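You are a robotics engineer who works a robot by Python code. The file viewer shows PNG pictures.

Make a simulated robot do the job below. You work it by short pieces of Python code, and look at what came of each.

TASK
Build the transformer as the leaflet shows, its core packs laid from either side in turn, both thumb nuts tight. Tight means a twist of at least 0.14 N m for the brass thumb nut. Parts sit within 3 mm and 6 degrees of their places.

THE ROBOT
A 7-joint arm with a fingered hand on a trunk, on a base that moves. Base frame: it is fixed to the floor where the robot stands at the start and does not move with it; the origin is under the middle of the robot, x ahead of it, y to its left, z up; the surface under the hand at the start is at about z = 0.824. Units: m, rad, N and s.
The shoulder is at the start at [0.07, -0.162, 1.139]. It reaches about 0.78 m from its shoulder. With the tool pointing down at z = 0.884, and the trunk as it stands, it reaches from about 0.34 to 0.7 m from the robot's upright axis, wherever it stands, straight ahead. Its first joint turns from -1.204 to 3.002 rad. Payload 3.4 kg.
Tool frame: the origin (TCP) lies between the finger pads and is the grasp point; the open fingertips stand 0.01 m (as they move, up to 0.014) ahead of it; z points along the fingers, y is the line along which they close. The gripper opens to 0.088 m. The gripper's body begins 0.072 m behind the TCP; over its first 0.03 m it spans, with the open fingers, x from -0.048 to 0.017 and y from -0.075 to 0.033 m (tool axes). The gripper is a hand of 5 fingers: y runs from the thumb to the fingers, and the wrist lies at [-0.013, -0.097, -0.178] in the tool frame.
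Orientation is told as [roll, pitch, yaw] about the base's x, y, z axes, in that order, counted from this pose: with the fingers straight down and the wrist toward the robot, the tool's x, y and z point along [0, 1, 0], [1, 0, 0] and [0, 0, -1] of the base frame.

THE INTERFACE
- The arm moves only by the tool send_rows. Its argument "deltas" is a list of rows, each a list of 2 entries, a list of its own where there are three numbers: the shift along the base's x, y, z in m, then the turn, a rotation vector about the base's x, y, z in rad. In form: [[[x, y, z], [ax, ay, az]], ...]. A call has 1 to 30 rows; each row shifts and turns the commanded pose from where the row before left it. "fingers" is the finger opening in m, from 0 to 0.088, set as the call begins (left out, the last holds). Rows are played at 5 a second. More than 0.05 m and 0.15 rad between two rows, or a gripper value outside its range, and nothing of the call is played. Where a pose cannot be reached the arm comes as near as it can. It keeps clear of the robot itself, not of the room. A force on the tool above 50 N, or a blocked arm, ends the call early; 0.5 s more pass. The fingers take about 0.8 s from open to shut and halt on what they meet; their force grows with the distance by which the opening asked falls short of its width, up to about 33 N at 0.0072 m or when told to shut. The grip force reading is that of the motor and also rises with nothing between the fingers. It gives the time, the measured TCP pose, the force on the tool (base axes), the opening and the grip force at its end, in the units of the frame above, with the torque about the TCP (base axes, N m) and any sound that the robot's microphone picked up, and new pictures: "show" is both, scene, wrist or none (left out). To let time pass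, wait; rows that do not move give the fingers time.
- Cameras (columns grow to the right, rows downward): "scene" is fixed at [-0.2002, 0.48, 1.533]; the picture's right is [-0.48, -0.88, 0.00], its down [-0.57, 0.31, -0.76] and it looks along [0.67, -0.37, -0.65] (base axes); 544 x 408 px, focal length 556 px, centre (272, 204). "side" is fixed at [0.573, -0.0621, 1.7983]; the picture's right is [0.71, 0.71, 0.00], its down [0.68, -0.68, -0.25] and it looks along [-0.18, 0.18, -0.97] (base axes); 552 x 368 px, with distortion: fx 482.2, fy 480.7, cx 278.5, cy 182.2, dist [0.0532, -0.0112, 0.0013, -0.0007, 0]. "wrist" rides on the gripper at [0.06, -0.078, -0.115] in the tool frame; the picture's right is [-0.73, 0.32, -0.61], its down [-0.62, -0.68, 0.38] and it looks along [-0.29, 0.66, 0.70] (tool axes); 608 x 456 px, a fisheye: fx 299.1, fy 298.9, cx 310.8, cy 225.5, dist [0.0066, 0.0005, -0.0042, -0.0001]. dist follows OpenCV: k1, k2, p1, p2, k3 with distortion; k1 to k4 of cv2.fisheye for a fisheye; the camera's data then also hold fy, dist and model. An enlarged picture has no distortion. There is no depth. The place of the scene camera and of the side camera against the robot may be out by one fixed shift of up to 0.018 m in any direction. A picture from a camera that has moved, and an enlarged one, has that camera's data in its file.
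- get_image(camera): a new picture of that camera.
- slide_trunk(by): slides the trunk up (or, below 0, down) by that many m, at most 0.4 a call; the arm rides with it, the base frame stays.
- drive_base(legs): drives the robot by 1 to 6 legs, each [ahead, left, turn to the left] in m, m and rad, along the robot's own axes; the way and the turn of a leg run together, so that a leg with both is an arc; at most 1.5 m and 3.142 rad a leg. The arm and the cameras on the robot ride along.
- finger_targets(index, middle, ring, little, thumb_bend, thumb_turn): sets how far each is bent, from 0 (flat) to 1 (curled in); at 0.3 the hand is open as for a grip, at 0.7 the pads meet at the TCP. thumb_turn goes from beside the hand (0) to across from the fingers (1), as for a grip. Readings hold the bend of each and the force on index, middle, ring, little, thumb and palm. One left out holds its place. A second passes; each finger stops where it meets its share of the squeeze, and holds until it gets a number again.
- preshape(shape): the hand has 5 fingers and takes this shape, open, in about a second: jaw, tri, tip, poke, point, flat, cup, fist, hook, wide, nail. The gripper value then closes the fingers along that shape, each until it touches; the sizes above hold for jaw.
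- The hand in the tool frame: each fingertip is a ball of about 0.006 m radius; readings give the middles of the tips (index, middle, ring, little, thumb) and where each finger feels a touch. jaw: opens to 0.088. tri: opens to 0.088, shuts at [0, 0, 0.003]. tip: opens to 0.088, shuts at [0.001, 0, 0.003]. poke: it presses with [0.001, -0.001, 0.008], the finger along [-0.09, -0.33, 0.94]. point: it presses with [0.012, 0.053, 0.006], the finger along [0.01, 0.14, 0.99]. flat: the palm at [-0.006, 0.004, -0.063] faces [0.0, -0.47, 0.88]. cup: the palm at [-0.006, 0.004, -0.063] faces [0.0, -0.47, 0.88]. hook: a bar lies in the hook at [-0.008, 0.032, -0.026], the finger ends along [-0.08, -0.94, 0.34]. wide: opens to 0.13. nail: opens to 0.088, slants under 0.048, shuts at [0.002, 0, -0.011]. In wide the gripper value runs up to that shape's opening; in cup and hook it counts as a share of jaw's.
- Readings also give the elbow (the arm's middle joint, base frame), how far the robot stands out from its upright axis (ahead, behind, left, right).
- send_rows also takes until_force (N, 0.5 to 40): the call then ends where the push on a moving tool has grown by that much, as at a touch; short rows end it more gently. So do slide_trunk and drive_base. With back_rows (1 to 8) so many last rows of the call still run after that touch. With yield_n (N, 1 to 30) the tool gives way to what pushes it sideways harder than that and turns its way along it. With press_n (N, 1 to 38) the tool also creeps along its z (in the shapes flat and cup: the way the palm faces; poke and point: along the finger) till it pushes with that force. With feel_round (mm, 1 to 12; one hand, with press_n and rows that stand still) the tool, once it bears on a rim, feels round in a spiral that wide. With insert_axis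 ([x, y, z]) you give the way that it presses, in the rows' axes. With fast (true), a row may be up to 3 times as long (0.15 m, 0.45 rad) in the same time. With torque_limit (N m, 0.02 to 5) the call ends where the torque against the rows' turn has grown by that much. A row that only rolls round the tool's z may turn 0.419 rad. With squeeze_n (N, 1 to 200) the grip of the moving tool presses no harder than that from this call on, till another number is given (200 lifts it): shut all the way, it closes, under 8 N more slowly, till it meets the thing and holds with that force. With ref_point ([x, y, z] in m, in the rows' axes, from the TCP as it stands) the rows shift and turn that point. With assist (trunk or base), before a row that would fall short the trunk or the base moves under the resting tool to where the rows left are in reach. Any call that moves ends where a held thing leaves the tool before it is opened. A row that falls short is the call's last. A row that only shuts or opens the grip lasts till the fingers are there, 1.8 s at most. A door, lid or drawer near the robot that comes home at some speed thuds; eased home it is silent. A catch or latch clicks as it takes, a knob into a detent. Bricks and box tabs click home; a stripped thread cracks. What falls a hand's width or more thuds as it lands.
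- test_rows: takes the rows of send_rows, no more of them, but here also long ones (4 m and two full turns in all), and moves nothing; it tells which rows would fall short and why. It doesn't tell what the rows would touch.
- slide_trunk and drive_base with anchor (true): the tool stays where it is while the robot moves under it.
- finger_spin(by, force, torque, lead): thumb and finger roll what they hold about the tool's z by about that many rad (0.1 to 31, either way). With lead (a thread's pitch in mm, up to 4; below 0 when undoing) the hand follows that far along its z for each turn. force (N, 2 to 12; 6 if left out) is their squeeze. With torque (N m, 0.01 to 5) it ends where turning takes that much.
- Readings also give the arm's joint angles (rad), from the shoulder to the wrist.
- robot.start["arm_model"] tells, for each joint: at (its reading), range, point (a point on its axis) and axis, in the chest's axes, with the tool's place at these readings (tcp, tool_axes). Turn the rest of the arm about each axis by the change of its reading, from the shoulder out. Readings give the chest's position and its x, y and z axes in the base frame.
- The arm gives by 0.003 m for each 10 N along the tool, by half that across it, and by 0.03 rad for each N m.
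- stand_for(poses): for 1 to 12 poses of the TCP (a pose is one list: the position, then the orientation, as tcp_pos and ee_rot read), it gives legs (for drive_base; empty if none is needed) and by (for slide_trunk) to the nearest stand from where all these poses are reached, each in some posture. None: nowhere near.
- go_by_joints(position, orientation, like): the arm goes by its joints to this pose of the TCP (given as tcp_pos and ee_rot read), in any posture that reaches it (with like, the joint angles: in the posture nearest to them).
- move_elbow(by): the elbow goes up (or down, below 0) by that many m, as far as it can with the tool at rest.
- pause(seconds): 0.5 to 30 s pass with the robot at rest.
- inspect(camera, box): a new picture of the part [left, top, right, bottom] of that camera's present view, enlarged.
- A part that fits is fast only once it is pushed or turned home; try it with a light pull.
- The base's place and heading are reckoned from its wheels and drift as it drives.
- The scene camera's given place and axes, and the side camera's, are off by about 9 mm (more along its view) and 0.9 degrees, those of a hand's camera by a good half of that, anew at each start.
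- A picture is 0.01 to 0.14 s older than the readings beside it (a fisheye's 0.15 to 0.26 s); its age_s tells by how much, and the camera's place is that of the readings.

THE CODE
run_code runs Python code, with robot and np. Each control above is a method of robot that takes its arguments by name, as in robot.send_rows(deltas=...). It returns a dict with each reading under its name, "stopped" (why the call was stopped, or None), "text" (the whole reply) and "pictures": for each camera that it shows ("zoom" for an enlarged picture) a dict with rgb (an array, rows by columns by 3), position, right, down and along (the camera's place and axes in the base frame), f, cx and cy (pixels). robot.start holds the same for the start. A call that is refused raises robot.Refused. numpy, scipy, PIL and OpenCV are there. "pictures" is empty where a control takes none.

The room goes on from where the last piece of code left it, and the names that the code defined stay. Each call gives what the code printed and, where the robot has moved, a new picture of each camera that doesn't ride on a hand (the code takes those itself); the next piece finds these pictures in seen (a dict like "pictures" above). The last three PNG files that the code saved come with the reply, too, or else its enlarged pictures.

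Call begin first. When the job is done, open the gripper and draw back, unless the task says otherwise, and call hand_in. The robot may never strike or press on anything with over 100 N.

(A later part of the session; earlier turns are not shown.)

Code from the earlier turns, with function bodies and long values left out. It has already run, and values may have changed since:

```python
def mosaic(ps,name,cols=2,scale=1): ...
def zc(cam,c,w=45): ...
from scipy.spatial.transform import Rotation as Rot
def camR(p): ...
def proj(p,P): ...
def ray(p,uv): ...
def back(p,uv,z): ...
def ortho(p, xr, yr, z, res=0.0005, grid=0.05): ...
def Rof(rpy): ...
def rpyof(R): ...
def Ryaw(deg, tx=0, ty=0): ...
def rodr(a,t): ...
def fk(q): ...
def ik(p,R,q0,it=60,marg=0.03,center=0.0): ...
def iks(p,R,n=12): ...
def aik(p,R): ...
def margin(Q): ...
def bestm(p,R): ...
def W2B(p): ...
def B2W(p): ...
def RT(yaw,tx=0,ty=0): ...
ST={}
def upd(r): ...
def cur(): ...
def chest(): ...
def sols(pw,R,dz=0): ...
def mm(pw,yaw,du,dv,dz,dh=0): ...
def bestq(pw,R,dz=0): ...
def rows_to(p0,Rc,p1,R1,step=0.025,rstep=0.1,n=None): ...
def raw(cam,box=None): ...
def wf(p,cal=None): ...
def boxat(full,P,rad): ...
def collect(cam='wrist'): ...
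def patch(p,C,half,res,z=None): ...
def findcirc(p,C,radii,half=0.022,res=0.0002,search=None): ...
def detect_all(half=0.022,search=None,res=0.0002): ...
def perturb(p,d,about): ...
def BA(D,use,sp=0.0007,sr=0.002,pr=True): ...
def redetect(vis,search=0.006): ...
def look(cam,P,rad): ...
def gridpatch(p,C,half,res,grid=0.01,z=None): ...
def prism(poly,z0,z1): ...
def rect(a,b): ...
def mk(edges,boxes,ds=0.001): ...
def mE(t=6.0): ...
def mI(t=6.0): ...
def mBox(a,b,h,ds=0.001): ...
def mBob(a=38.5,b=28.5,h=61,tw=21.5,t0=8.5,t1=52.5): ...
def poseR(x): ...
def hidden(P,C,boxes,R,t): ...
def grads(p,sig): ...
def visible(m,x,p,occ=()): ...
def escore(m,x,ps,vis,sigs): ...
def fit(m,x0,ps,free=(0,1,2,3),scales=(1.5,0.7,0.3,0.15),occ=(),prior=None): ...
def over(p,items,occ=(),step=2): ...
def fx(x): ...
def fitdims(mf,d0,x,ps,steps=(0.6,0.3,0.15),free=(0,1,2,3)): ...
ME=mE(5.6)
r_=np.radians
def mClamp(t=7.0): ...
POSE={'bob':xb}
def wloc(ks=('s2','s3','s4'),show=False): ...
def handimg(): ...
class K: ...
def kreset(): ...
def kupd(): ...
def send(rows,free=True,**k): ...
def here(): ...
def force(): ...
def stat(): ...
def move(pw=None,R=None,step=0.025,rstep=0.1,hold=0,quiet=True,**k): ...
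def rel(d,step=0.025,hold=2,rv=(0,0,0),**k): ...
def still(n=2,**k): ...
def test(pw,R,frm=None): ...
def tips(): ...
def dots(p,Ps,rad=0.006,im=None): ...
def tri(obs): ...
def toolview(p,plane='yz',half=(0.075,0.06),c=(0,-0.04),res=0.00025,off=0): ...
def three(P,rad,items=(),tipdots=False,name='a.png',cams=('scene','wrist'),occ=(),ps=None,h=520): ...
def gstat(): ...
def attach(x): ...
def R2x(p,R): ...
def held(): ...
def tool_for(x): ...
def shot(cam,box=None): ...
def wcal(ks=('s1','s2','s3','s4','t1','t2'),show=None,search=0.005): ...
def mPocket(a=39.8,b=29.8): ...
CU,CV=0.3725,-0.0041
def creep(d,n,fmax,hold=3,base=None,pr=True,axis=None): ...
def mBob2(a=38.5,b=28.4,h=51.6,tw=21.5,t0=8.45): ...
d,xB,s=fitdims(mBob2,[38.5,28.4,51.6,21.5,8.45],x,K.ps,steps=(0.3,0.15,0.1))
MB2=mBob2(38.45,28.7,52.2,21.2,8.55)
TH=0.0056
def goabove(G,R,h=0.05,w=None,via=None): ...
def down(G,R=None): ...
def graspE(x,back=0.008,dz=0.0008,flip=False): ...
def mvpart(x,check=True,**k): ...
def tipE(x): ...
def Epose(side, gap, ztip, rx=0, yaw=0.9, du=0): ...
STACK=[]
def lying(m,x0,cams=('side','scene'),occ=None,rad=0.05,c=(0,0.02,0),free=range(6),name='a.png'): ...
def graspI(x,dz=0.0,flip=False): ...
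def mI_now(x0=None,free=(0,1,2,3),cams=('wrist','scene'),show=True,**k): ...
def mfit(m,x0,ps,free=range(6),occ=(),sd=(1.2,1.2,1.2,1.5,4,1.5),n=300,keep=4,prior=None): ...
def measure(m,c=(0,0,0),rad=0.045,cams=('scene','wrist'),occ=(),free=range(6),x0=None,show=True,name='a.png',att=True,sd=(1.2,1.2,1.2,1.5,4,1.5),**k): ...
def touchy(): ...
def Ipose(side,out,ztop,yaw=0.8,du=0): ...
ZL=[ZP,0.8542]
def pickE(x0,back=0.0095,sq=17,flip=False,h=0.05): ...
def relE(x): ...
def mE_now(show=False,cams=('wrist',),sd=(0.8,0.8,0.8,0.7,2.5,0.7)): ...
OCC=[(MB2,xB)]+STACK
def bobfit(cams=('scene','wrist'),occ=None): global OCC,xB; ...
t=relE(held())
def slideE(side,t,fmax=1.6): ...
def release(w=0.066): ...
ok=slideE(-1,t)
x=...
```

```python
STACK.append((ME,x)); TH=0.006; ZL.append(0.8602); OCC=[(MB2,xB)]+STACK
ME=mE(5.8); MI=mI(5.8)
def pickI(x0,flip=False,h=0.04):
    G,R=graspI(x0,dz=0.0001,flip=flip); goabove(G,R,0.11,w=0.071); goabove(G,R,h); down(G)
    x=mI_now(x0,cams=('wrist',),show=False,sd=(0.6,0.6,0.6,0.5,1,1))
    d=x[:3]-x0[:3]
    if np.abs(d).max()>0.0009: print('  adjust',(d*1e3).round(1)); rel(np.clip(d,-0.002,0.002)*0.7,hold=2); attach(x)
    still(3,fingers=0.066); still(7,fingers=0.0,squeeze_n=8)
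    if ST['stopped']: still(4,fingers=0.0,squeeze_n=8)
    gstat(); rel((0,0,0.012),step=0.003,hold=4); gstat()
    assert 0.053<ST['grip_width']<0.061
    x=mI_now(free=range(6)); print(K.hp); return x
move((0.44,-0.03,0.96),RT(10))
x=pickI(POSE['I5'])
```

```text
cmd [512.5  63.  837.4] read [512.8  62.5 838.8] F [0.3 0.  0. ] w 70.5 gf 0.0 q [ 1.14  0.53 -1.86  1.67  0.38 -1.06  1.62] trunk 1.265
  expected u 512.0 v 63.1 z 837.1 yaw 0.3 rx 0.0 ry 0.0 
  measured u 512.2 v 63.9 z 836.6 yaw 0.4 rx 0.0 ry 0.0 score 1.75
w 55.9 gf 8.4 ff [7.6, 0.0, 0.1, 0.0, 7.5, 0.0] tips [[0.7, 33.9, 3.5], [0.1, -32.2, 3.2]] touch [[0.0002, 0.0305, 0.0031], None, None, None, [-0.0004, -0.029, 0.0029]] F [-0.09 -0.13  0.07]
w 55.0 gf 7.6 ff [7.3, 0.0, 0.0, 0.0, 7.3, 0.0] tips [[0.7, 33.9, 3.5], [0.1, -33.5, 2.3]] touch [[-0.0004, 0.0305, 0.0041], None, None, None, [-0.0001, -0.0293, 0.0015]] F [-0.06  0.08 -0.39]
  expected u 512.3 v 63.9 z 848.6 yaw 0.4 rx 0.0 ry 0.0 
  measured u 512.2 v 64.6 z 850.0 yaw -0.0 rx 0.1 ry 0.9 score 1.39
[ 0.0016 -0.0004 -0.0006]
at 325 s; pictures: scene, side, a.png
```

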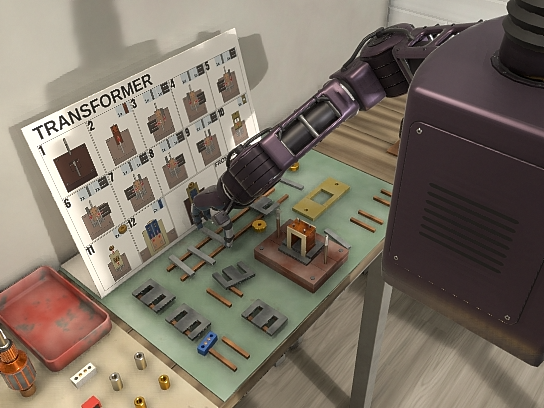

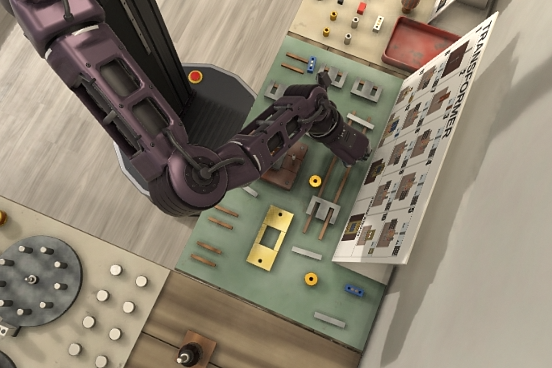

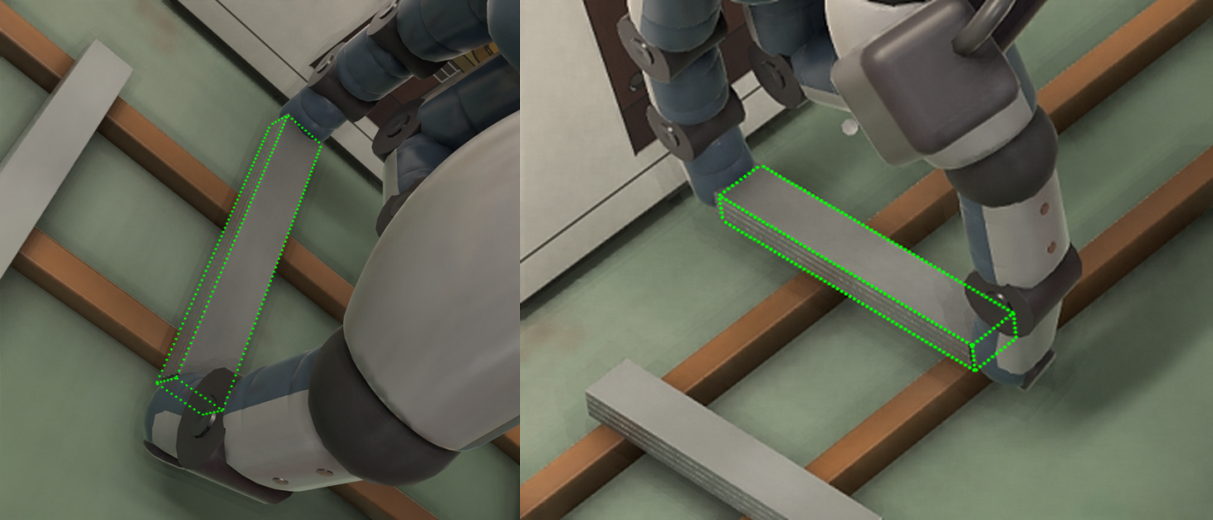

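```python
def toLeft():
    mvpart([0.42,0.06,0.95,r_(30)]); mvpart([0.39,0.05,0.95,r_(100)]); mvpart([0.375,0.05,0.95,r_(155)])
def approachI(side):
    mvpart(Ipose(side,0.025,0.935)); mvpart(Ipose(side,0.018,ZL[-1]+0.004),step=0.012,hold=4,quiet=False)
    wcal(); x=mI_now(free=range(6),occ=OCC,cams=('wrist','scene'),sd=(1,1,1,1,3,1)); print(K.hp); return x
rel((0,0,0.06),step=0.015,hold=0); toLeft(); x=approachI(1)
```

```text
cmd [371.5  35.4 863.5] read [371.2  35.  862.9] F [ 0.3  0.1 -0.4] w 55.0 gf 7.9 q [ 1.43  0.37 -2.21  1.48  2.11 -1.25 -2.31] trunk 1.268
  wcal ['s1', 's2', 's4', 't1', 't2'] res [0.31 0.34 0.06 0.15 0.08] tool true-cmd [-0.49 -0.04 -0.81] [-0.    0.01 -0.03]
  expected u 371.9 v 33.8 z 864.1 yaw -179.2 rx -0.0 ry 0.0 
  measured u 370.6 v 34.3 z 862.1 yaw -179.2 rx 0.2 ry 0.3 score 1.41
[0.0011 0.0009 0.0014]
at 338 s; pictures: scene, side, a.png
```

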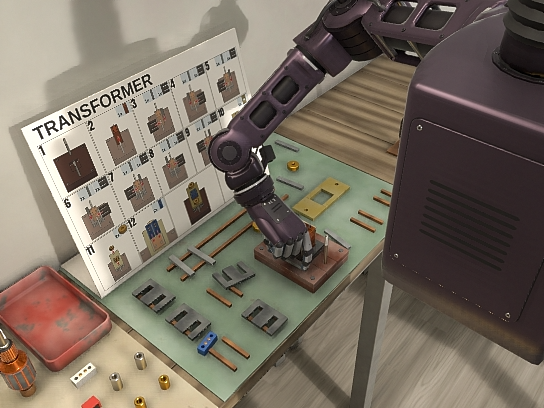

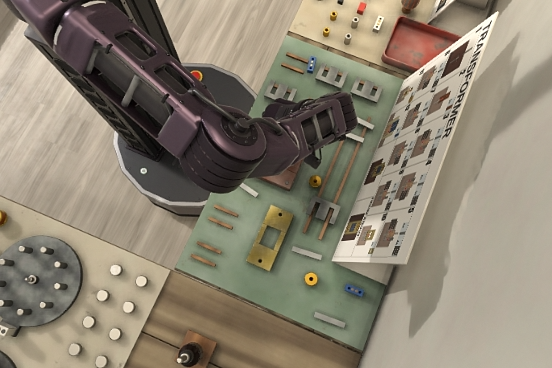

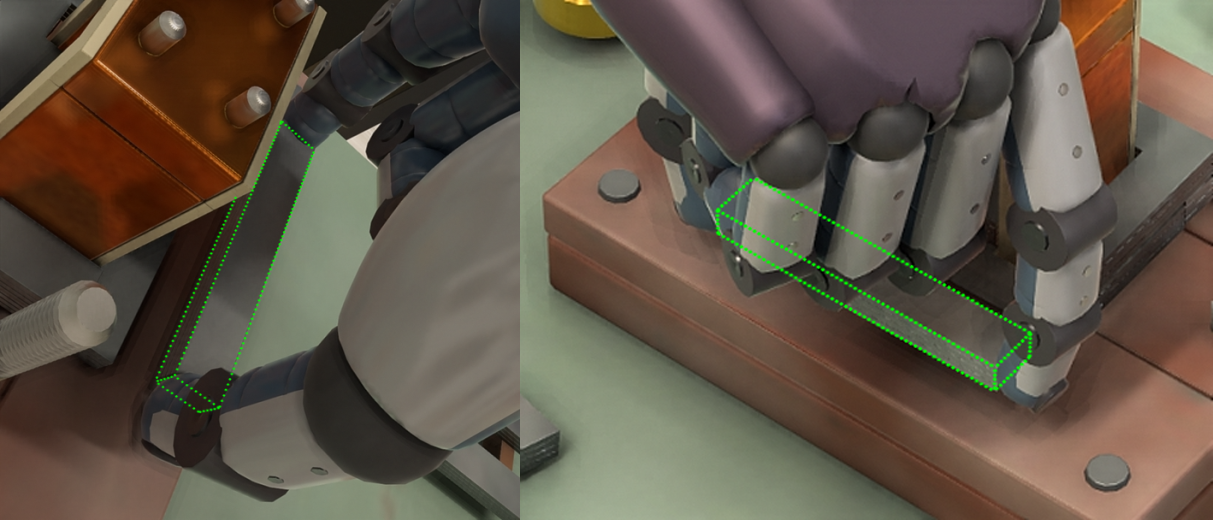

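```python
def park(side):
    rel((0,side*0.003,0.012),step=0.004,hold=0); rel((0,side*0.02,0.06),step=0.015,hold=0)
    if side>0:
        move((0.37,0.07,0.965),RT(140)); move((0.40,0.09,0.97),RT(80)); move((0.42,0.10,0.98),RT(40),hold=3,quiet=False)
    else: move((0.42,-0.12,0.96),RT(20),hold=3,quiet=False)
def placeI(side):
    mvpart(Ipose(side,0.0062,ZL[-1]+0.003),step=0.004,hold=4)
    creep(Rot.from_euler('z',r_(0.8)).apply([0,-side*0.002,0]),3,1.2); print(fx(held()))
    creep((0,0,-0.0006),2,0.9); release(); park(side)
    cams=('side','scene') if side>0 else ('side','scene','wrist')
    if side<0: wcal()
    return lying(MI,Ipose(side,0,ZL[-1]),cams=cams,c=(0,0,0),rad=0.045)
x=placeI(1)
```

```text
[373.   21.2 864.5] dF [ 0.   0.3 -0.2] ff [7.4, 7.3]
    [373.   19.2 864.5] dF [-0.1  0.4 -0.4] ff [7.3, 7.4]
    [373.1  17.2 864.5] dF [ 0.3  0.3 -0.1] ff [7.3, 7.3]
u 372.2 v 16.1 z 863.1 yaw -179.2 rx 0.0 ry 0.0
    [373.1  17.2 863.9] dF [-0.2  0.1 -0.1] ff [7.2, 7.3]
    [373.1  17.2 863.3] dF [-0.1  0.  -0.1] ff [7.3, 7.2]
w 65.2 gf 0.0 ff [0.0, 0.1, 0.0, 0.0, 0.0, 0.0] tips [[-0.5, 39.0, 2.7], [-0.5, -39.6, 2.0]] touch None F [ 0.08 -0.16 -0.09]
cmd [420.  100.  979.9] read [419.8 100.  979.3] F [0.2 0.1 0.2] w 65.2 gf 0.1 q [ 1.48  0.75 -1.87  2.26  0.71 -0.96  1.08] trunk 1.254
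  expected u 372.2 v 15.9 z 860.2 yaw 180.8 rx 0.0 ry 0.0 
  measured u 372.1 v 17.7 z 860.2 yaw 181.3 rx 0.8 ry 0.1 score 2.23
at 358 s; pictures: scene, side, a.png
```

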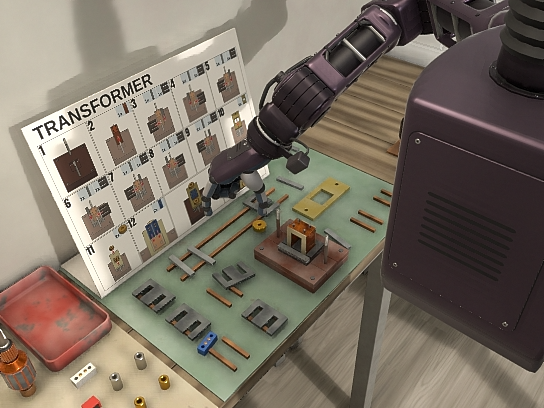

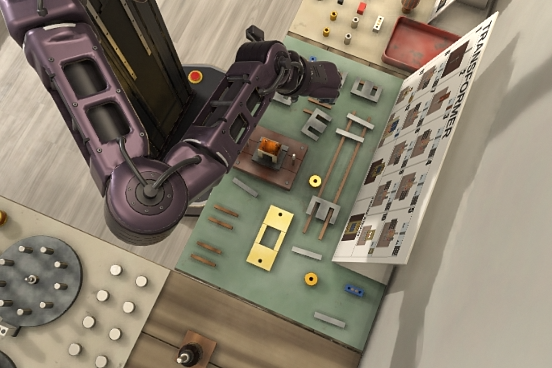

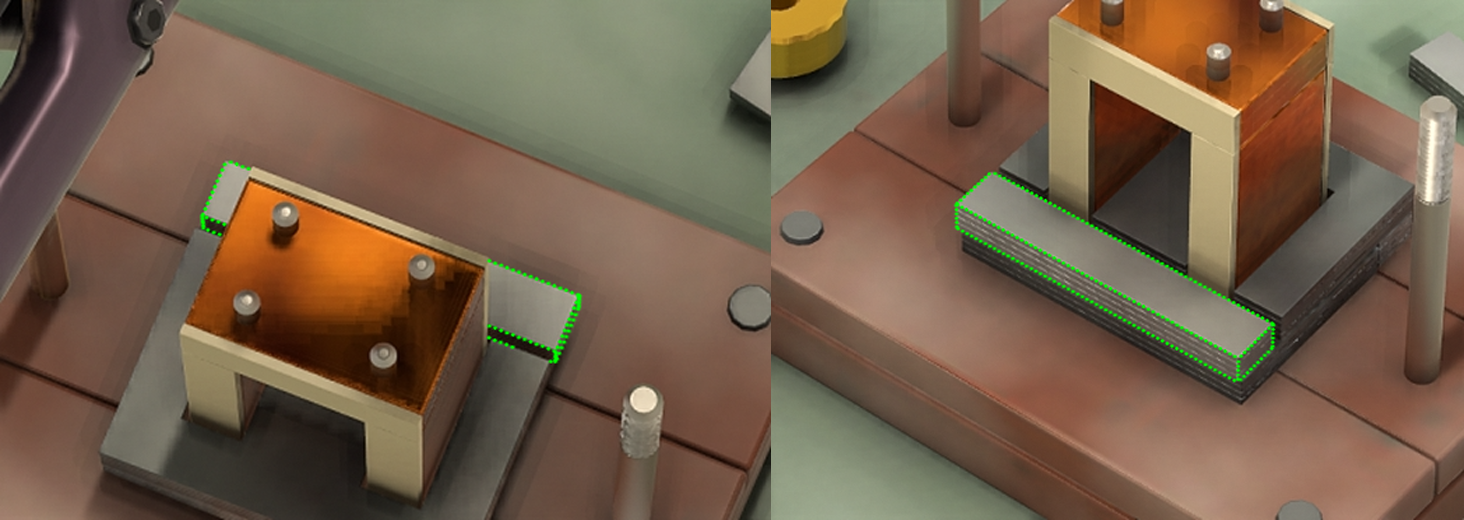

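```python
STACK.append((MI,x)); OCC=[(MB2,xB)]+STACK
move((0.45,0.15,0.95),RT(10),quiet=False)
for k in('E7','E6','E5'):
    G,R=graspE(POSE[k],back=0.0095)
    print(k,test(G+[0,0,0.05],R)[:330].replace('\n',' | ')); print(k,test(G,R)[:330].replace('\n',' | '))
```

```text
cmd [449.9 150.  950. ] read [449.5 149.5 950.1] F [ 0.2 -0.4 -0.2] w 65.2 gf 0.0 q [ 1.43  0.41 -1.89  2.08  0.6  -1.35  1.71] trunk 1.255
E7 every row is in reach | fingertips at the last pose, as now bent (base frame): [[0.431, 0.386, 0.885], [0.394, 0.365, 0.928], [0.396, 0.351, 0.935], [0.399, 0.341, 0.94], [0.357, 0.358, 0.886]]
E7 every row is in reach | fingertips at the last pose, as now bent (base frame): [[0.43, 0.386, 0.835], [0.394, 0.365, 0.878], [0.396, 0.351, 0.885], [0.399, 0.341, 0.89], [0.357, 0.358, 0.836]]
E6 every row is in reach | fingertips at the last pose, as now bent (base frame): [[0.355, 0.358, 0.885], [0.318, 0.337, 0.928], [0.321, 0.322, 0.935], [0.323, 0.313, 0.94], [0.281, 0.33, 0.886]]
E6 every row is in reach | fingertips at the last pose, as now bent (base frame): [[0.355, 0.358, 0.835], [0.319, 0.336, 0.878], [0.321, 0.322, 0.885], [0.323, 0.312, 0.89], [0.281, 0.329, 0.836]]
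E5 every row is in reach | fingertips at the last pose, as now bent (base frame): [[0.304, 0.253, 0.885], [0.268, 0.231, 0.928], [0.27, 0.217, 0.935], [0.273, 0.207, 0.94], [0.231, 0.224, 0.886]]
E5 would fall short: row 4 (row 4: joint 3, 6 at its end (1 is at the shoulder); short by 0.011 m and 0.017 rad; another posture of the arm reaches the last pose; with assist the robot looks for a place from which the rows are in reach) | fingertips at the last pose, as now bent (base frame): [[0.304, 0.253, 0.835], [0.268, 0.231, 0.
at 359 s; pictures: scene, side
```

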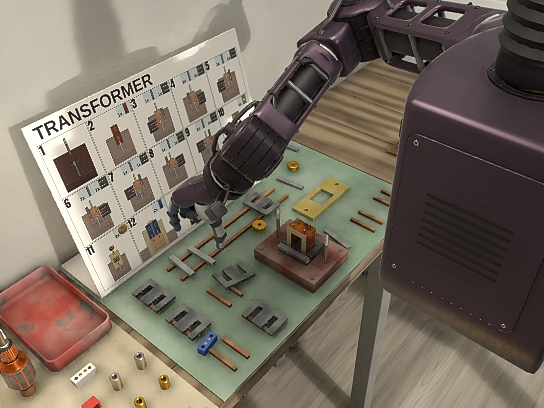

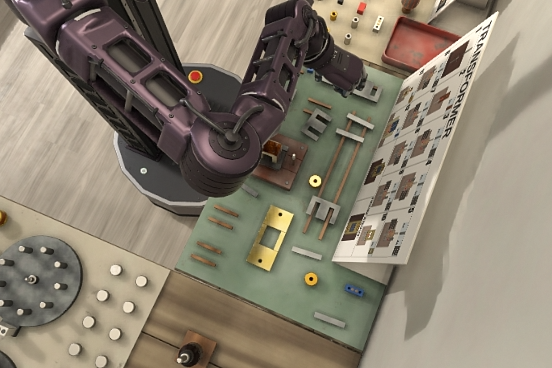

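```python
x=pickE(POSE['E7'])
```

```text
cmd [501.7 204.8 837.3] read [500.6 205.  837.1] F [ 0.2 -0.4 -0.1] w 69.5 gf 0.0 q [ 1.25  0.08 -2.03  1.47  0.55 -1.16  1.85] trunk 1.257
  expected u 501.3 v 195.3 z 837.0 yaw -0.1 rx 0.0 ry 0.0 
  measured u 501.7 v 194.9 z 838.4 yaw 0.1 rx 0.0 ry 0.0 score 1.56
  adjust [ 0.3 -0.4  1.4]
w 54.0 gf 17.1 ff [15.9, 0.1, 0.0, 0.1, 15.7, 0.1] tips [[1.4, 32.4, 4.0], [0.6, -33.5, 3.1]] touch [[0.0009, 0.0314, 0.0024], None, None, None, [0.0007, -0.0296, 0.0029]] F [ 0.1  -0.03 -0.2 ]
w 51.6 gf 17.2 ff [16.2, 0.0, 0.1, 0.1, 16.2, 0.0] tips [[1.4, 32.4, 4.0], [1.1, -33.2, 1.9]] touch [[0.0004, 0.0316, 0.003], None, None, None, [0.0011, -0.0285, 0.0017]] F [ 0.    0.01 -0.91]
  expected u 501.8 v 194.8 z 852.2 yaw 0.1 rx -7.0 ry 0.0 
  measured u 503.5 v 195.6 z 852.6 yaw 0.8 rx -4.8 ry 0.1 score 1.66
[-0.0089  0.0014 -0.0003]
at 370 s; pictures: scene, side, a.png
```

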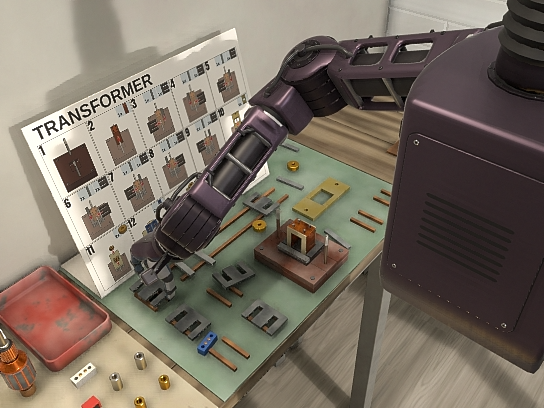

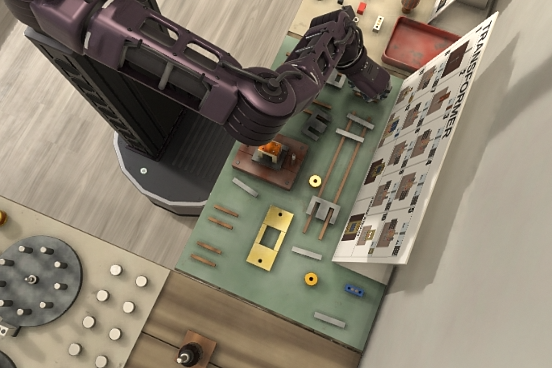

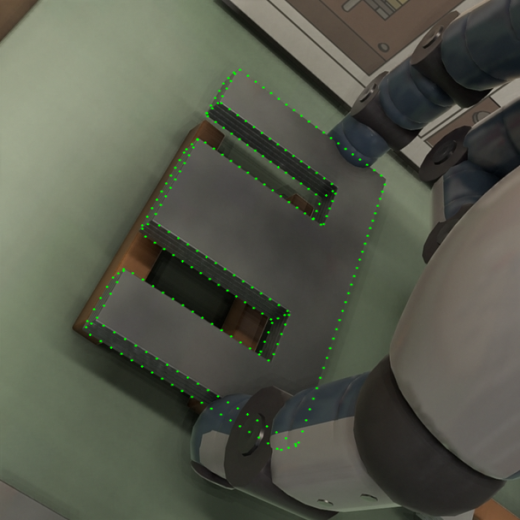

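```python
def alignE(side,hgt=0.004):
    mvpart(Epose(side,0.025,0.93,rx=0,yaw=np.degrees(xB[3])),step=0.02)
    mvpart(Epose(side,0.012,ZL[-1]+0.008,rx=0,yaw=np.degrees(xB[3])),step=0.01,hold=4,quiet=False)
    x,t=mE_now(sd=(1,1,1,1,4,1)); bobfit()
    mvpart(Epose(side,0.004,ZL[-1]+hgt,rx=-0.5,yaw=np.degrees(xB[3])),step=0.003,hold=4)
    x,t=mE_now()
    mvpart(Epose(side,0.0018,ZL[-1]+hgt,rx=np.degrees(x[4]),yaw=np.degrees(xB[3])),step=0.003,hold=4)
    return mE_now(True)
rel((0,0,0.05),step=0.012,hold=0); mvpart([0.47,0.14,0.94,r_(15)]); toLeft(); x,t=alignE(1)
```

```text
cmd [372.9  53.6 874.7] read [374.9  55.8 875.4] F [ 0.4  0.  -0.9] w 51.2 gf 17.2 q [ 1.45  0.28 -2.21  1.46  2.11 -1.28 -2.19] trunk 1.269
  wcal ['s1', 's2', 's3', 's4', 't1', 't2'] res [0.31 0.42 0.06 0.07 0.2  0.09] tool true-cmd [1.66 1.88 0.32] [-0.09  0.05 -0.15]
  expected u 371.5 v 62.5 z 874.3 yaw -179.1 rx 0.0 ry 0.0 
  measured u 373.2 v 63.9 z 876.0 yaw -179.0 rx -10.2 ry 0.4 score 1.88
  tip: du 2.11 dv 29.7 over stack 2.9 | back du 1.92 dv 68.0 underside 9.8
  bobbin u 372.7 v -3.9 z 900.2 yaw 1.2 rx -0.3 ry -0.1 1.73
  wcal ['s1', 's2', 's3', 's4', 't1', 't2'] res [0.23 0.29 0.1  0.06 0.24 0.04] tool true-cmd [1.02 0.8  0.16] [-0.1   0.09  0.03]
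  expected u 371.6 v 54.3 z 870.5 yaw -178.8 rx -0.5 ry -0.0 
  measured u 371.3 v 53.6 z 870.5 yaw -180.4 rx -0.5 ry 0.1 score 1.95
  tip: du -1.30 dv 17.6 over stack 3.9 | back du -0.21 dv 57.6 underside 4.3
  wcal ['s1', 's2', 's3', 's4', 't1', 't2'] res [0.18 0.32 0.08 0.06 0.21 0.05] tool true-cmd [1.45 1.34 0.38] [-0.03  0.09 -0.02]
  expected u 371.7 v 52.3 z 870.6 yaw -178.8 rx -0.5 ry -0.0 
  measured u 372.2 v 53.1 z 871.0 yaw -178.5 rx -1.3 ry -0.0 score 1.9
  tip: du 0.90 dv 17.1 over stack 3.9 | back du 0.65 dv 57.0 underside 4.8
at 388 s; pictures: scene, side, a.png
```

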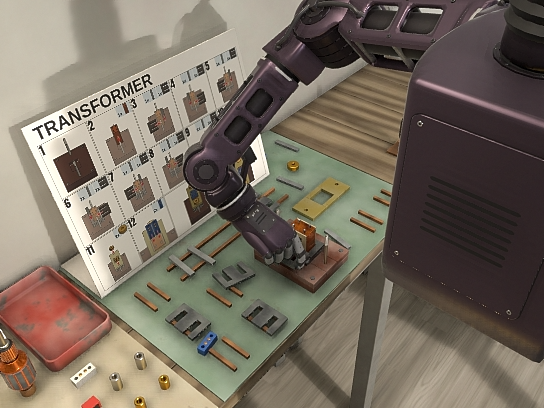

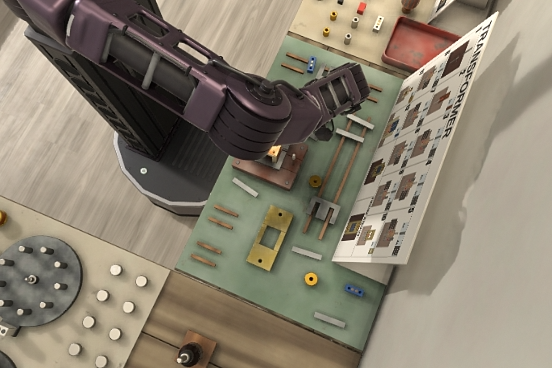

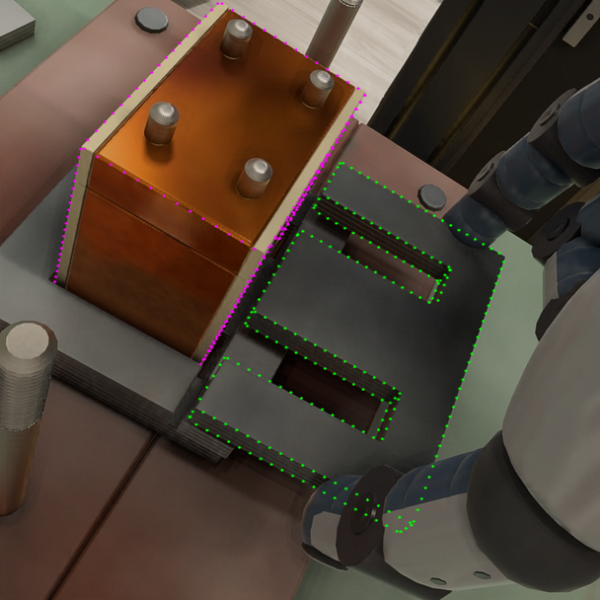

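```python
def trim(side,t,n=3):
    for i in range(n):
        if abs(t[0])<0.00035: break
        rel((-t[0]*0.9,-side*0.0004,0),hold=4); x,t=mE_now()
    return t
t=trim(1,t)
ok=slideE(1,t); print(ok, fx(held()))
x,t=mE_now(True,sd=(0.5,0.5,0.5,0.4,1.5,0.4))
```

```text
wcal ['s1', 's2', 's3', 's4', 't1', 't2'] res [0.19 0.29 0.04 0.04 0.21 0.04] tool true-cmd [1.56 0.77 0.48] [-0.03  0.09 -0.02]
  expected u 371.5 v 52.8 z 871.2 yaw -178.5 rx -1.3 ry -0.0 
  measured u 371.3 v 53.1 z 871.0 yaw -176.9 rx -2.4 ry -0.6 score 1.94
  tip: du 1.01 dv 17.3 over stack 3.2 | back du -0.27 dv 57.0 underside 4.8
  wcal ['s1', 's2', 's3', 's4', 't1', 't2'] res [0.35 0.18 0.32 0.11 0.26 0.07] tool true-cmd [ 1.13  0.21 -0.17] [-0.17  0.02 -0.01]
  expected u 370.4 v 52.7 z 871.1 yaw -176.9 rx -2.4 ry -0.6 
  measured u 370.1 v 51.8 z 870.6 yaw -177.3 rx -1.8 ry -0.4 score 1.97
  tip: du -0.39 dv 16.0 over stack 3.2 | back du -1.42 dv 55.8 underside 4.4
  wcal ['s1', 's2', 's3', 's4', 't1', 't2'] res [0.27 0.28 0.26 0.08 0.21 0.06] tool true-cmd [0.91 0.98 0.09] [-0.05  0.05 -0.06]
  expected u 370.5 v 51.4 z 870.6 yaw -177.3 rx -1.8 ry -0.4 
  measured u 370.3 v 52.2 z 870.8 yaw -177.5 rx -2.1 ry -0.5 score 1.98
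  tip: du -0.40 dv 16.4 over stack 3.2 | back du -1.28 dv 56.1 underside 4.6
    [370.9  39.7 871.4] dF [ 0.4  0.1 -0. ] ff [15.8, 15.8]
    [370.9  37.7 871.4] dF [0.3 0.3 0.2] ff [15.7, 15.7]
    [371.   35.7 871.4] dF [ 0.1 -0.   0.1] ff [15.7, 15.7]
    [371.   32.  871.4] dF [0.4 0.  0.1] ff [15.7, 15.7]
    [371.1  28.4 871.4] dF [ 0.1 -0.  -0.2] ff [15.8, 15.8]
    [371.2  24.8 871.4] dF [-0.1  0.2 -0. ] ff [15.8, 15.9]
    [371.3  21.2 871.4] dF [-0.   0.1  0.4] ff [15.7, 15.9]
    [371.3  17.6 871.4] dF [ 0.6 -0.1  0.1] ff [15.7, 15.9]
    [371.4  13.9 871.4] dF [0.6 0.2 0.4] ff [15.7, 16.0]
    [371.5  10.3 871.4] dF [0.3 0.1 0.1] ff [15.9, 15.8]
True u 370.9 v 20.9 z 870.8 yaw -177.5 rx -2.1 ry -0.5
  wcal ['s1', 's3', 's4', 't1', 't2'] res [0.14 0.09 0.13 0.14 0.09] tool true-cmd [1.15 1.54 0.68] [0.12 0.2  0.05]
  expected u 370.9 v 20.9 z 870.8 yaw -177.5 rx -2.1 ry -0.5 
  measured u 371.0 v 21.7 z 870.5 yaw -178.2 rx -5.6 ry 1.5 score 1.83
  tip: du -0.45 dv -13.6 over stack 0.5 | back du -1.17 dv 25.6 underside 4.3
at 400 s; pictures: scene, side, a.png
```

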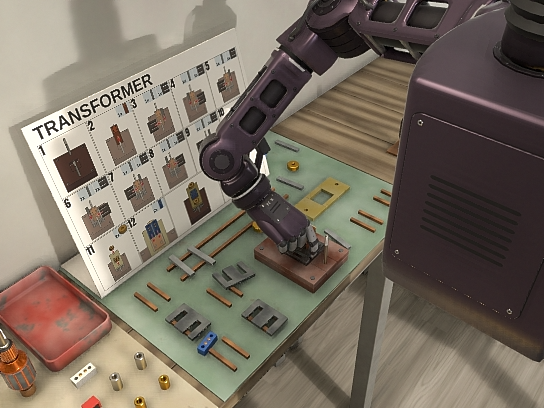

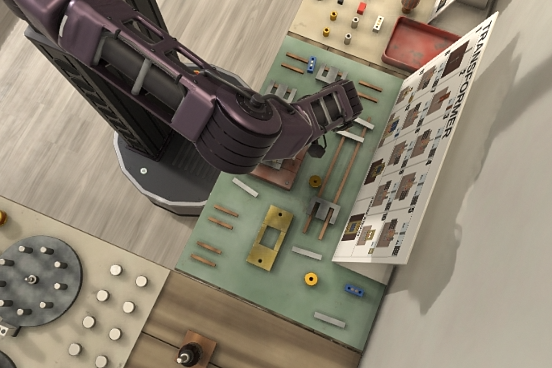

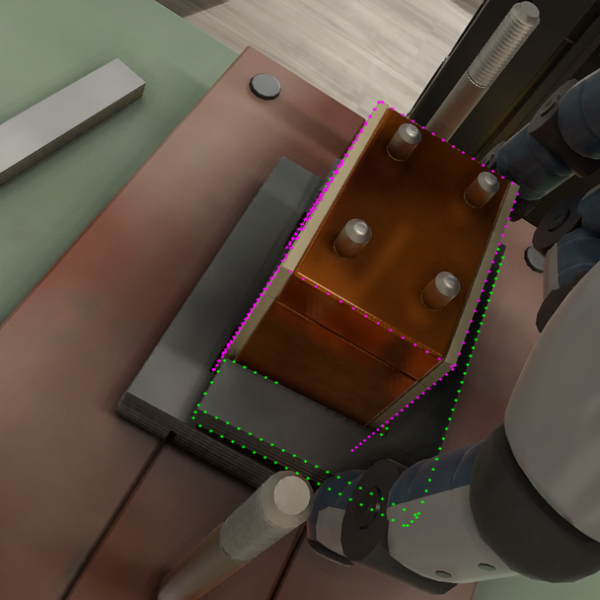

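```python
rel((0.0007,0,0),hold=1,free=False); creep((0,0,-0.0007),3,1.0); release()
def nudge(side,zc,fmax=2.5,start=0.005,end=-0.0015,w=0.04):
    # both fingertip balls push on the stack's face at height zc
    rel((0,side*0.02,0.002),step=0.005,hold=0); still(4,fingers=w)
    T=tips()[[0,4]]; c=T.mean(0); tgt=np.array([CU,CV+side*(0.025+0.0055+start),zc])
    yawerr=np.arctan2(*((T[0]-T[1])*(-side))[[1,0]])-r_(0.8); print('yawerr',np.degrees(yawerr))
    rel(tgt-c,rv=(0,0,-yawerr),step=0.003,hold=4)
    n=int(round((start-end)/0.0008)); hit=creep((0,-side*0.0008,0),n,fmax); print('ball at',tips()[[0,4]].mean(0))
    rel((0,side*0.004,0),hold=0,free=False); return hit
nudge(1,0.8587); park(1)
x=lying(ME,[CU,CV+0.025,ZL[-1]+TH,r_(181),0,0]); relE(x)
xi=lying(MI,STACK[3][1],c=(0,0,0),occ=[(MB2,xB),(ME,x)]+STACK[:3],free=(0,1,3),name='b.png')
```

```text
[372.2  10.3 870.7] dF [-1.  -0.3  1. ] ff [15.7, 15.7]
    [372.2  10.3 870. ] dF [-0.  -0.2  1.3] ff [15.5, 16.1]
w 66.0 gf 0.1 ff [0.1, 0.1, 0.1, 0.0, 0.0, 0.1] tips [[0.4, 38.1, 3.1], [-0.1, -39.1, 1.9]] touch None F [-0.04  0.11 -0.12]
yawerr 1.1445022761628343
    [371.9  31.3 861.8] dF [-0.3  0.1  0.2] ff [0.0, 0.1]
    [371.9  30.5 861.8] dF [-0.6 -0.   0.2] ff [0.0, 0.1]
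    [371.9  29.7 861.8] dF [-0.2  0.3  0.5] ff [0.0, 0.0]
    [371.9  28.9 861.8] dF [-0.3  0.2  0.2] ff [0.1, 0.3]
    [371.9  28.1 861.8] dF [-0.2  0.   0.5] ff [0.0, 0.1]
    [371.9  27.3 861.8] dF [-0.1  0.6  0.3] ff [0.2, 0.2]
    [371.9  26.5 861.8] dF [-0.   0.5  0.5] ff [0.1, 0.5]
    [371.9  25.7 861.8] dF [-0.4  1.6 -0.2] ff [0.5, 0.8]
ball at [0.3723 0.0248 0.859 ]
cmd [420.1 100.  980.1] read [421.   99.6 980.7] F [0.1 0.2 0.1] w 39.3 gf 0.0 q [ 1.46  0.75 -1.85  2.25  0.71 -0.95  1.06] trunk 1.259
  expected u 372.5 v 20.9 z 866.2 yaw 181.0 rx 0.0 ry 0.0 
  measured u 371.8 v 20.0 z 866.2 yaw 180.5 rx 0.6 ry 0.0 score 1.59
  tip: du -0.86 dv -16.1 over stack 0.4 | back du -0.42 dv 23.9 underside 0.0
  expected u 372.1 v 17.7 z 860.2 yaw 181.3 rx 0.8 ry 0.1 
  measured u 372.5 v 14.4 z 860.2 yaw 180.7 rx 0.8 ry 0.1 score 1.06
at 428 s; pictures: scene, side, a.png, b.png
```

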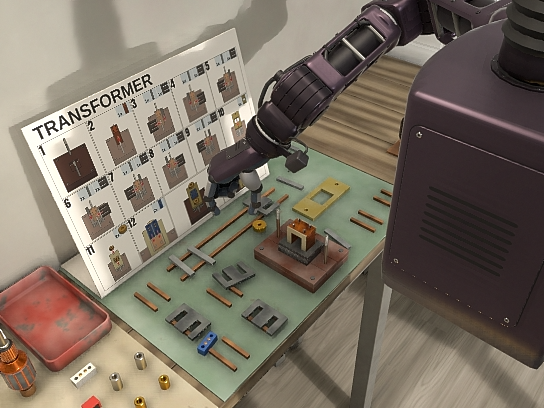

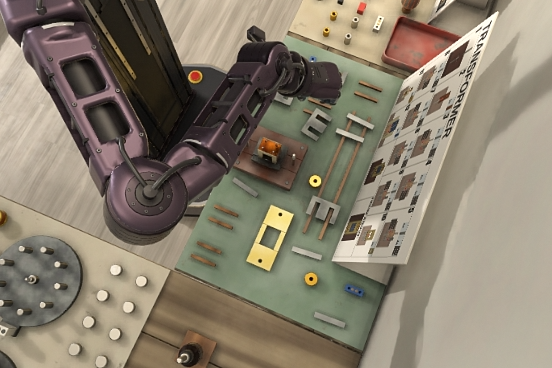

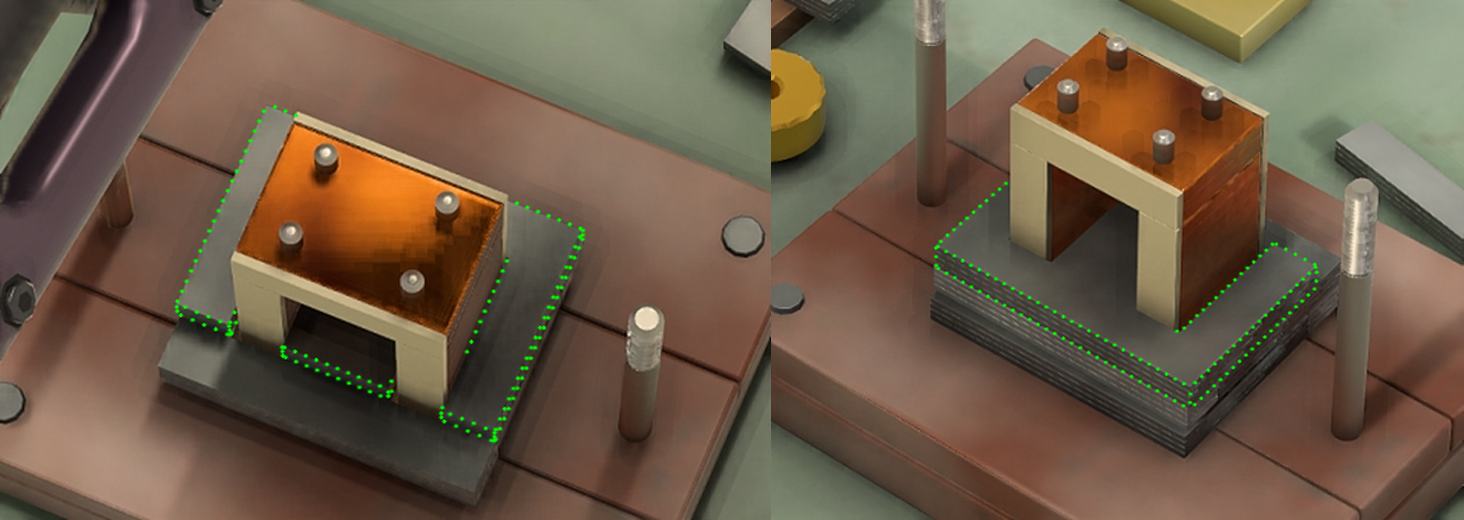

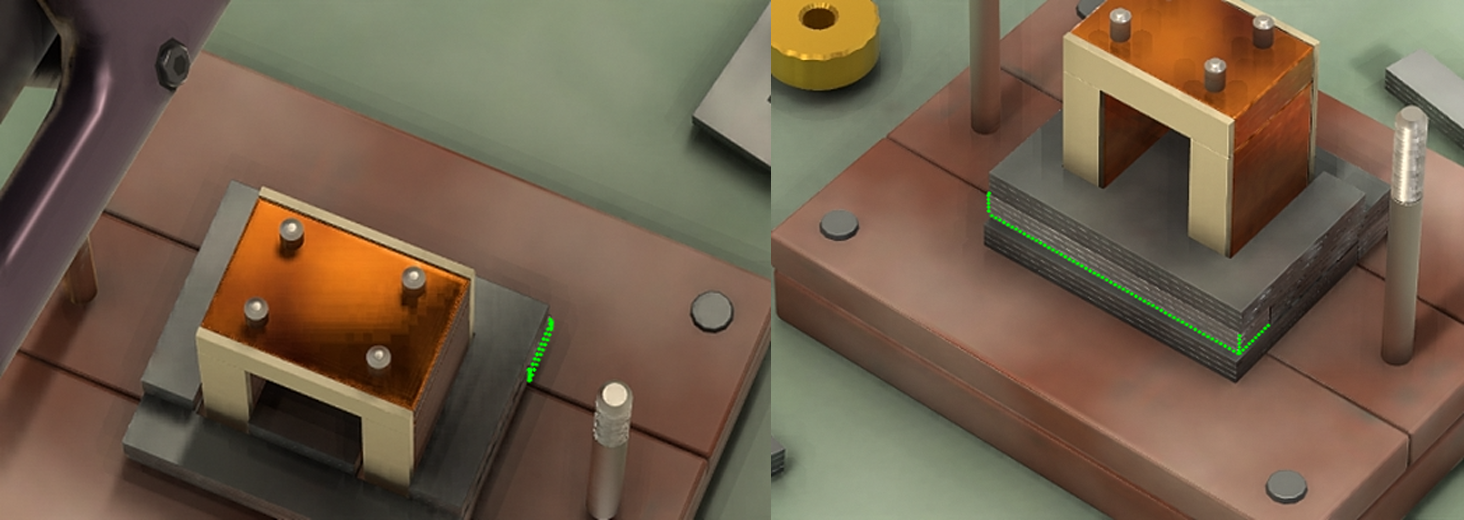

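```python
STACK[3]=(MI,np.array([0.3723,0.015,0.8602,r_(180.7),0,0])); STACK.append((ME,x)); ZL.append(0.8662); OCC=[(MB2,xB)]+STACK
x=pickI(POSE['I6'])
def toRight():
    mvpart([0.47,0.03,0.94,0]); mvpart([0.43,-0.06,0.935,0])
rel((0,0,0.06),step=0.015,hold=0); toRight(); x=approachI(-1); bobfit()
```

```text
cmd [506.1 104.  837.2] read [506.1 103.3 837.3] F [ 0.1 -0.1  0.2] w 72.6 gf 0.1 q [ 1.18  0.41 -1.93  1.66  0.42 -1.11  1.71] trunk 1.26
  expected u 505.6 v 104.0 z 837.1 yaw 0.4 rx 0.0 ry 0.0 
  measured u 505.6 v 104.6 z 837.8 yaw 0.1 rx 0.0 ry 0.0 score 1.79
w 56.8 gf 8.0 ff [6.9, 0.0, 0.0, 0.1, 6.9, 0.1] tips [[-0.5, 32.5, 3.9], [-0.2, -33.9, 2.5]] touch [[0.0003, 0.0303, 0.0045], None, None, None, [0.0, -0.0301, 0.0021]] F [0.08 0.04 0.05]
w 55.5 gf 8.2 ff [7.1, 0.0, 0.0, 0.0, 7.2, 0.0] tips [[0.2, 32.9, 3.1], [0.0, -34.9, 3.1]] touch [[-0.0003, 0.0285, 0.0024], None, None, None, [-0.0002, -0.0319, 0.0023]] F [-0.21  0.27 -0.27]
  expected u 505.6 v 104.7 z 849.8 yaw 0.1 rx 0.0 ry 0.0 
  measured u 507.8 v 102.7 z 846.4 yaw -0.4 rx -1.5 ry 0.1 score 1.29
[-0.0014  0.0016  0.0028]
cmd [371.4 -40.7 873. ] read [371.4 -40.1 872.8] F [ 0.   0.1 -0.6] w 56.3 gf 8.0 q [ 1.14  1.05 -2.04  2.29  0.08 -1.13  1.74] trunk 1.26
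  wcal ['s1', 's3', 's4', 't2'] res [0.05 0.06 0.13 0.02] tool true-cmd [-0.44 -0.18 -1.77] [ 0.08 -0.16 -0.17]
  expected u 373.0 v -42.0 z 870.2 yaw 0.8 rx 0.0 ry 0.0 
  measured u 372.7 v -40.7 z 872.4 yaw 0.9 rx 1.4 ry 0.5 score 1.54
[-0.0001  0.0013  0.0006]
  bobbin u 372.6 v -4.2 z 900.2 yaw 0.6 rx -0.3 ry -0.1 2.22
at 448 s; pictures: scene, side, a.png
```

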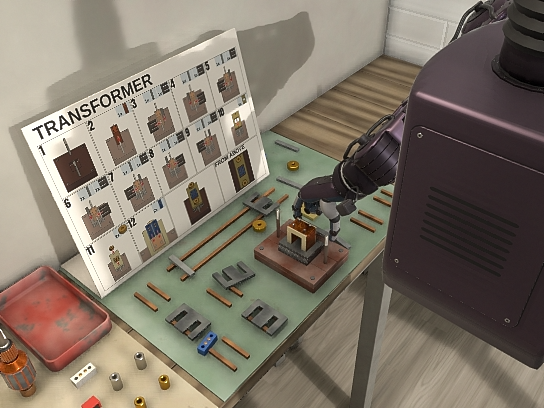

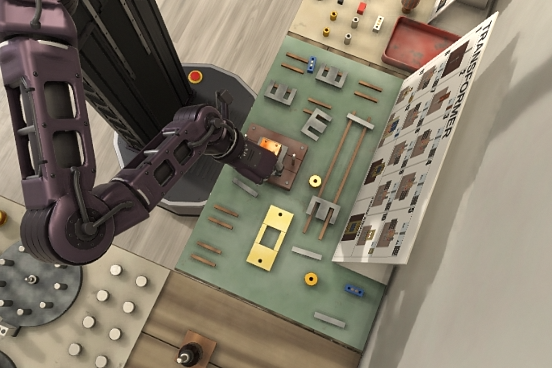

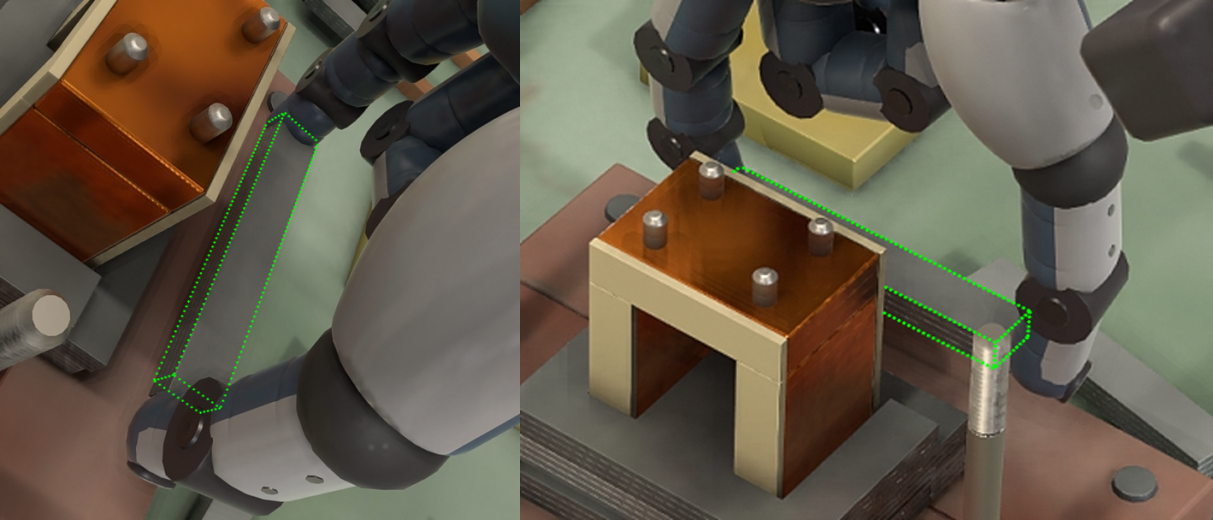

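```python
def ty_mean(n=4):
    ys=[]
    for i in range(n): still(1); ys.append((touchy(),(ST['fingertips'][0][1]+ST['fingertips'][4][1])/2))
    ys=np.array(ys); print('  touch y',(ys[:,0]*1e3).round(1),'tips y',(ys[:,1]*1e3).round(1)); return ys[:,0].mean()
y=ty_mean(); wcal(); K.hp=np.array([0,y+K.dc[0],-0.0002-K.dc[2]])
x=mI_now(free=range(6),occ=OCC,cams=('wrist','scene','side'),sd=(0.5,0.7,0.7,1,2,0.7),show=False); print(K.hp)
three(None,0,[(MI,x)],ps=K.ps[:2],occ=OCC,h=750);
```

```text
touch y [-1.2 -0.8 -0.6 -1.3] tips y [-0.9 -0.9 -0.9 -0.9]
  wcal ['s2', 's3', 't1', 't2'] res [0.08 0.04 0.05 0.2 ] tool true-cmd [-1.57  0.02  3.91] [-1.27 -1.   -0.51]
  expected u 368.8 v -40.8 z 877.1 yaw 0.9 rx 1.4 ry 0.5 
  measured u 370.1 v -41.5 z 876.0 yaw 0.9 rx -0.2 ry -0.8 score 0.93
[-0.0008 -0.0013 -0.003 ]
at 450 s; pictures: scene, side, a.png
```

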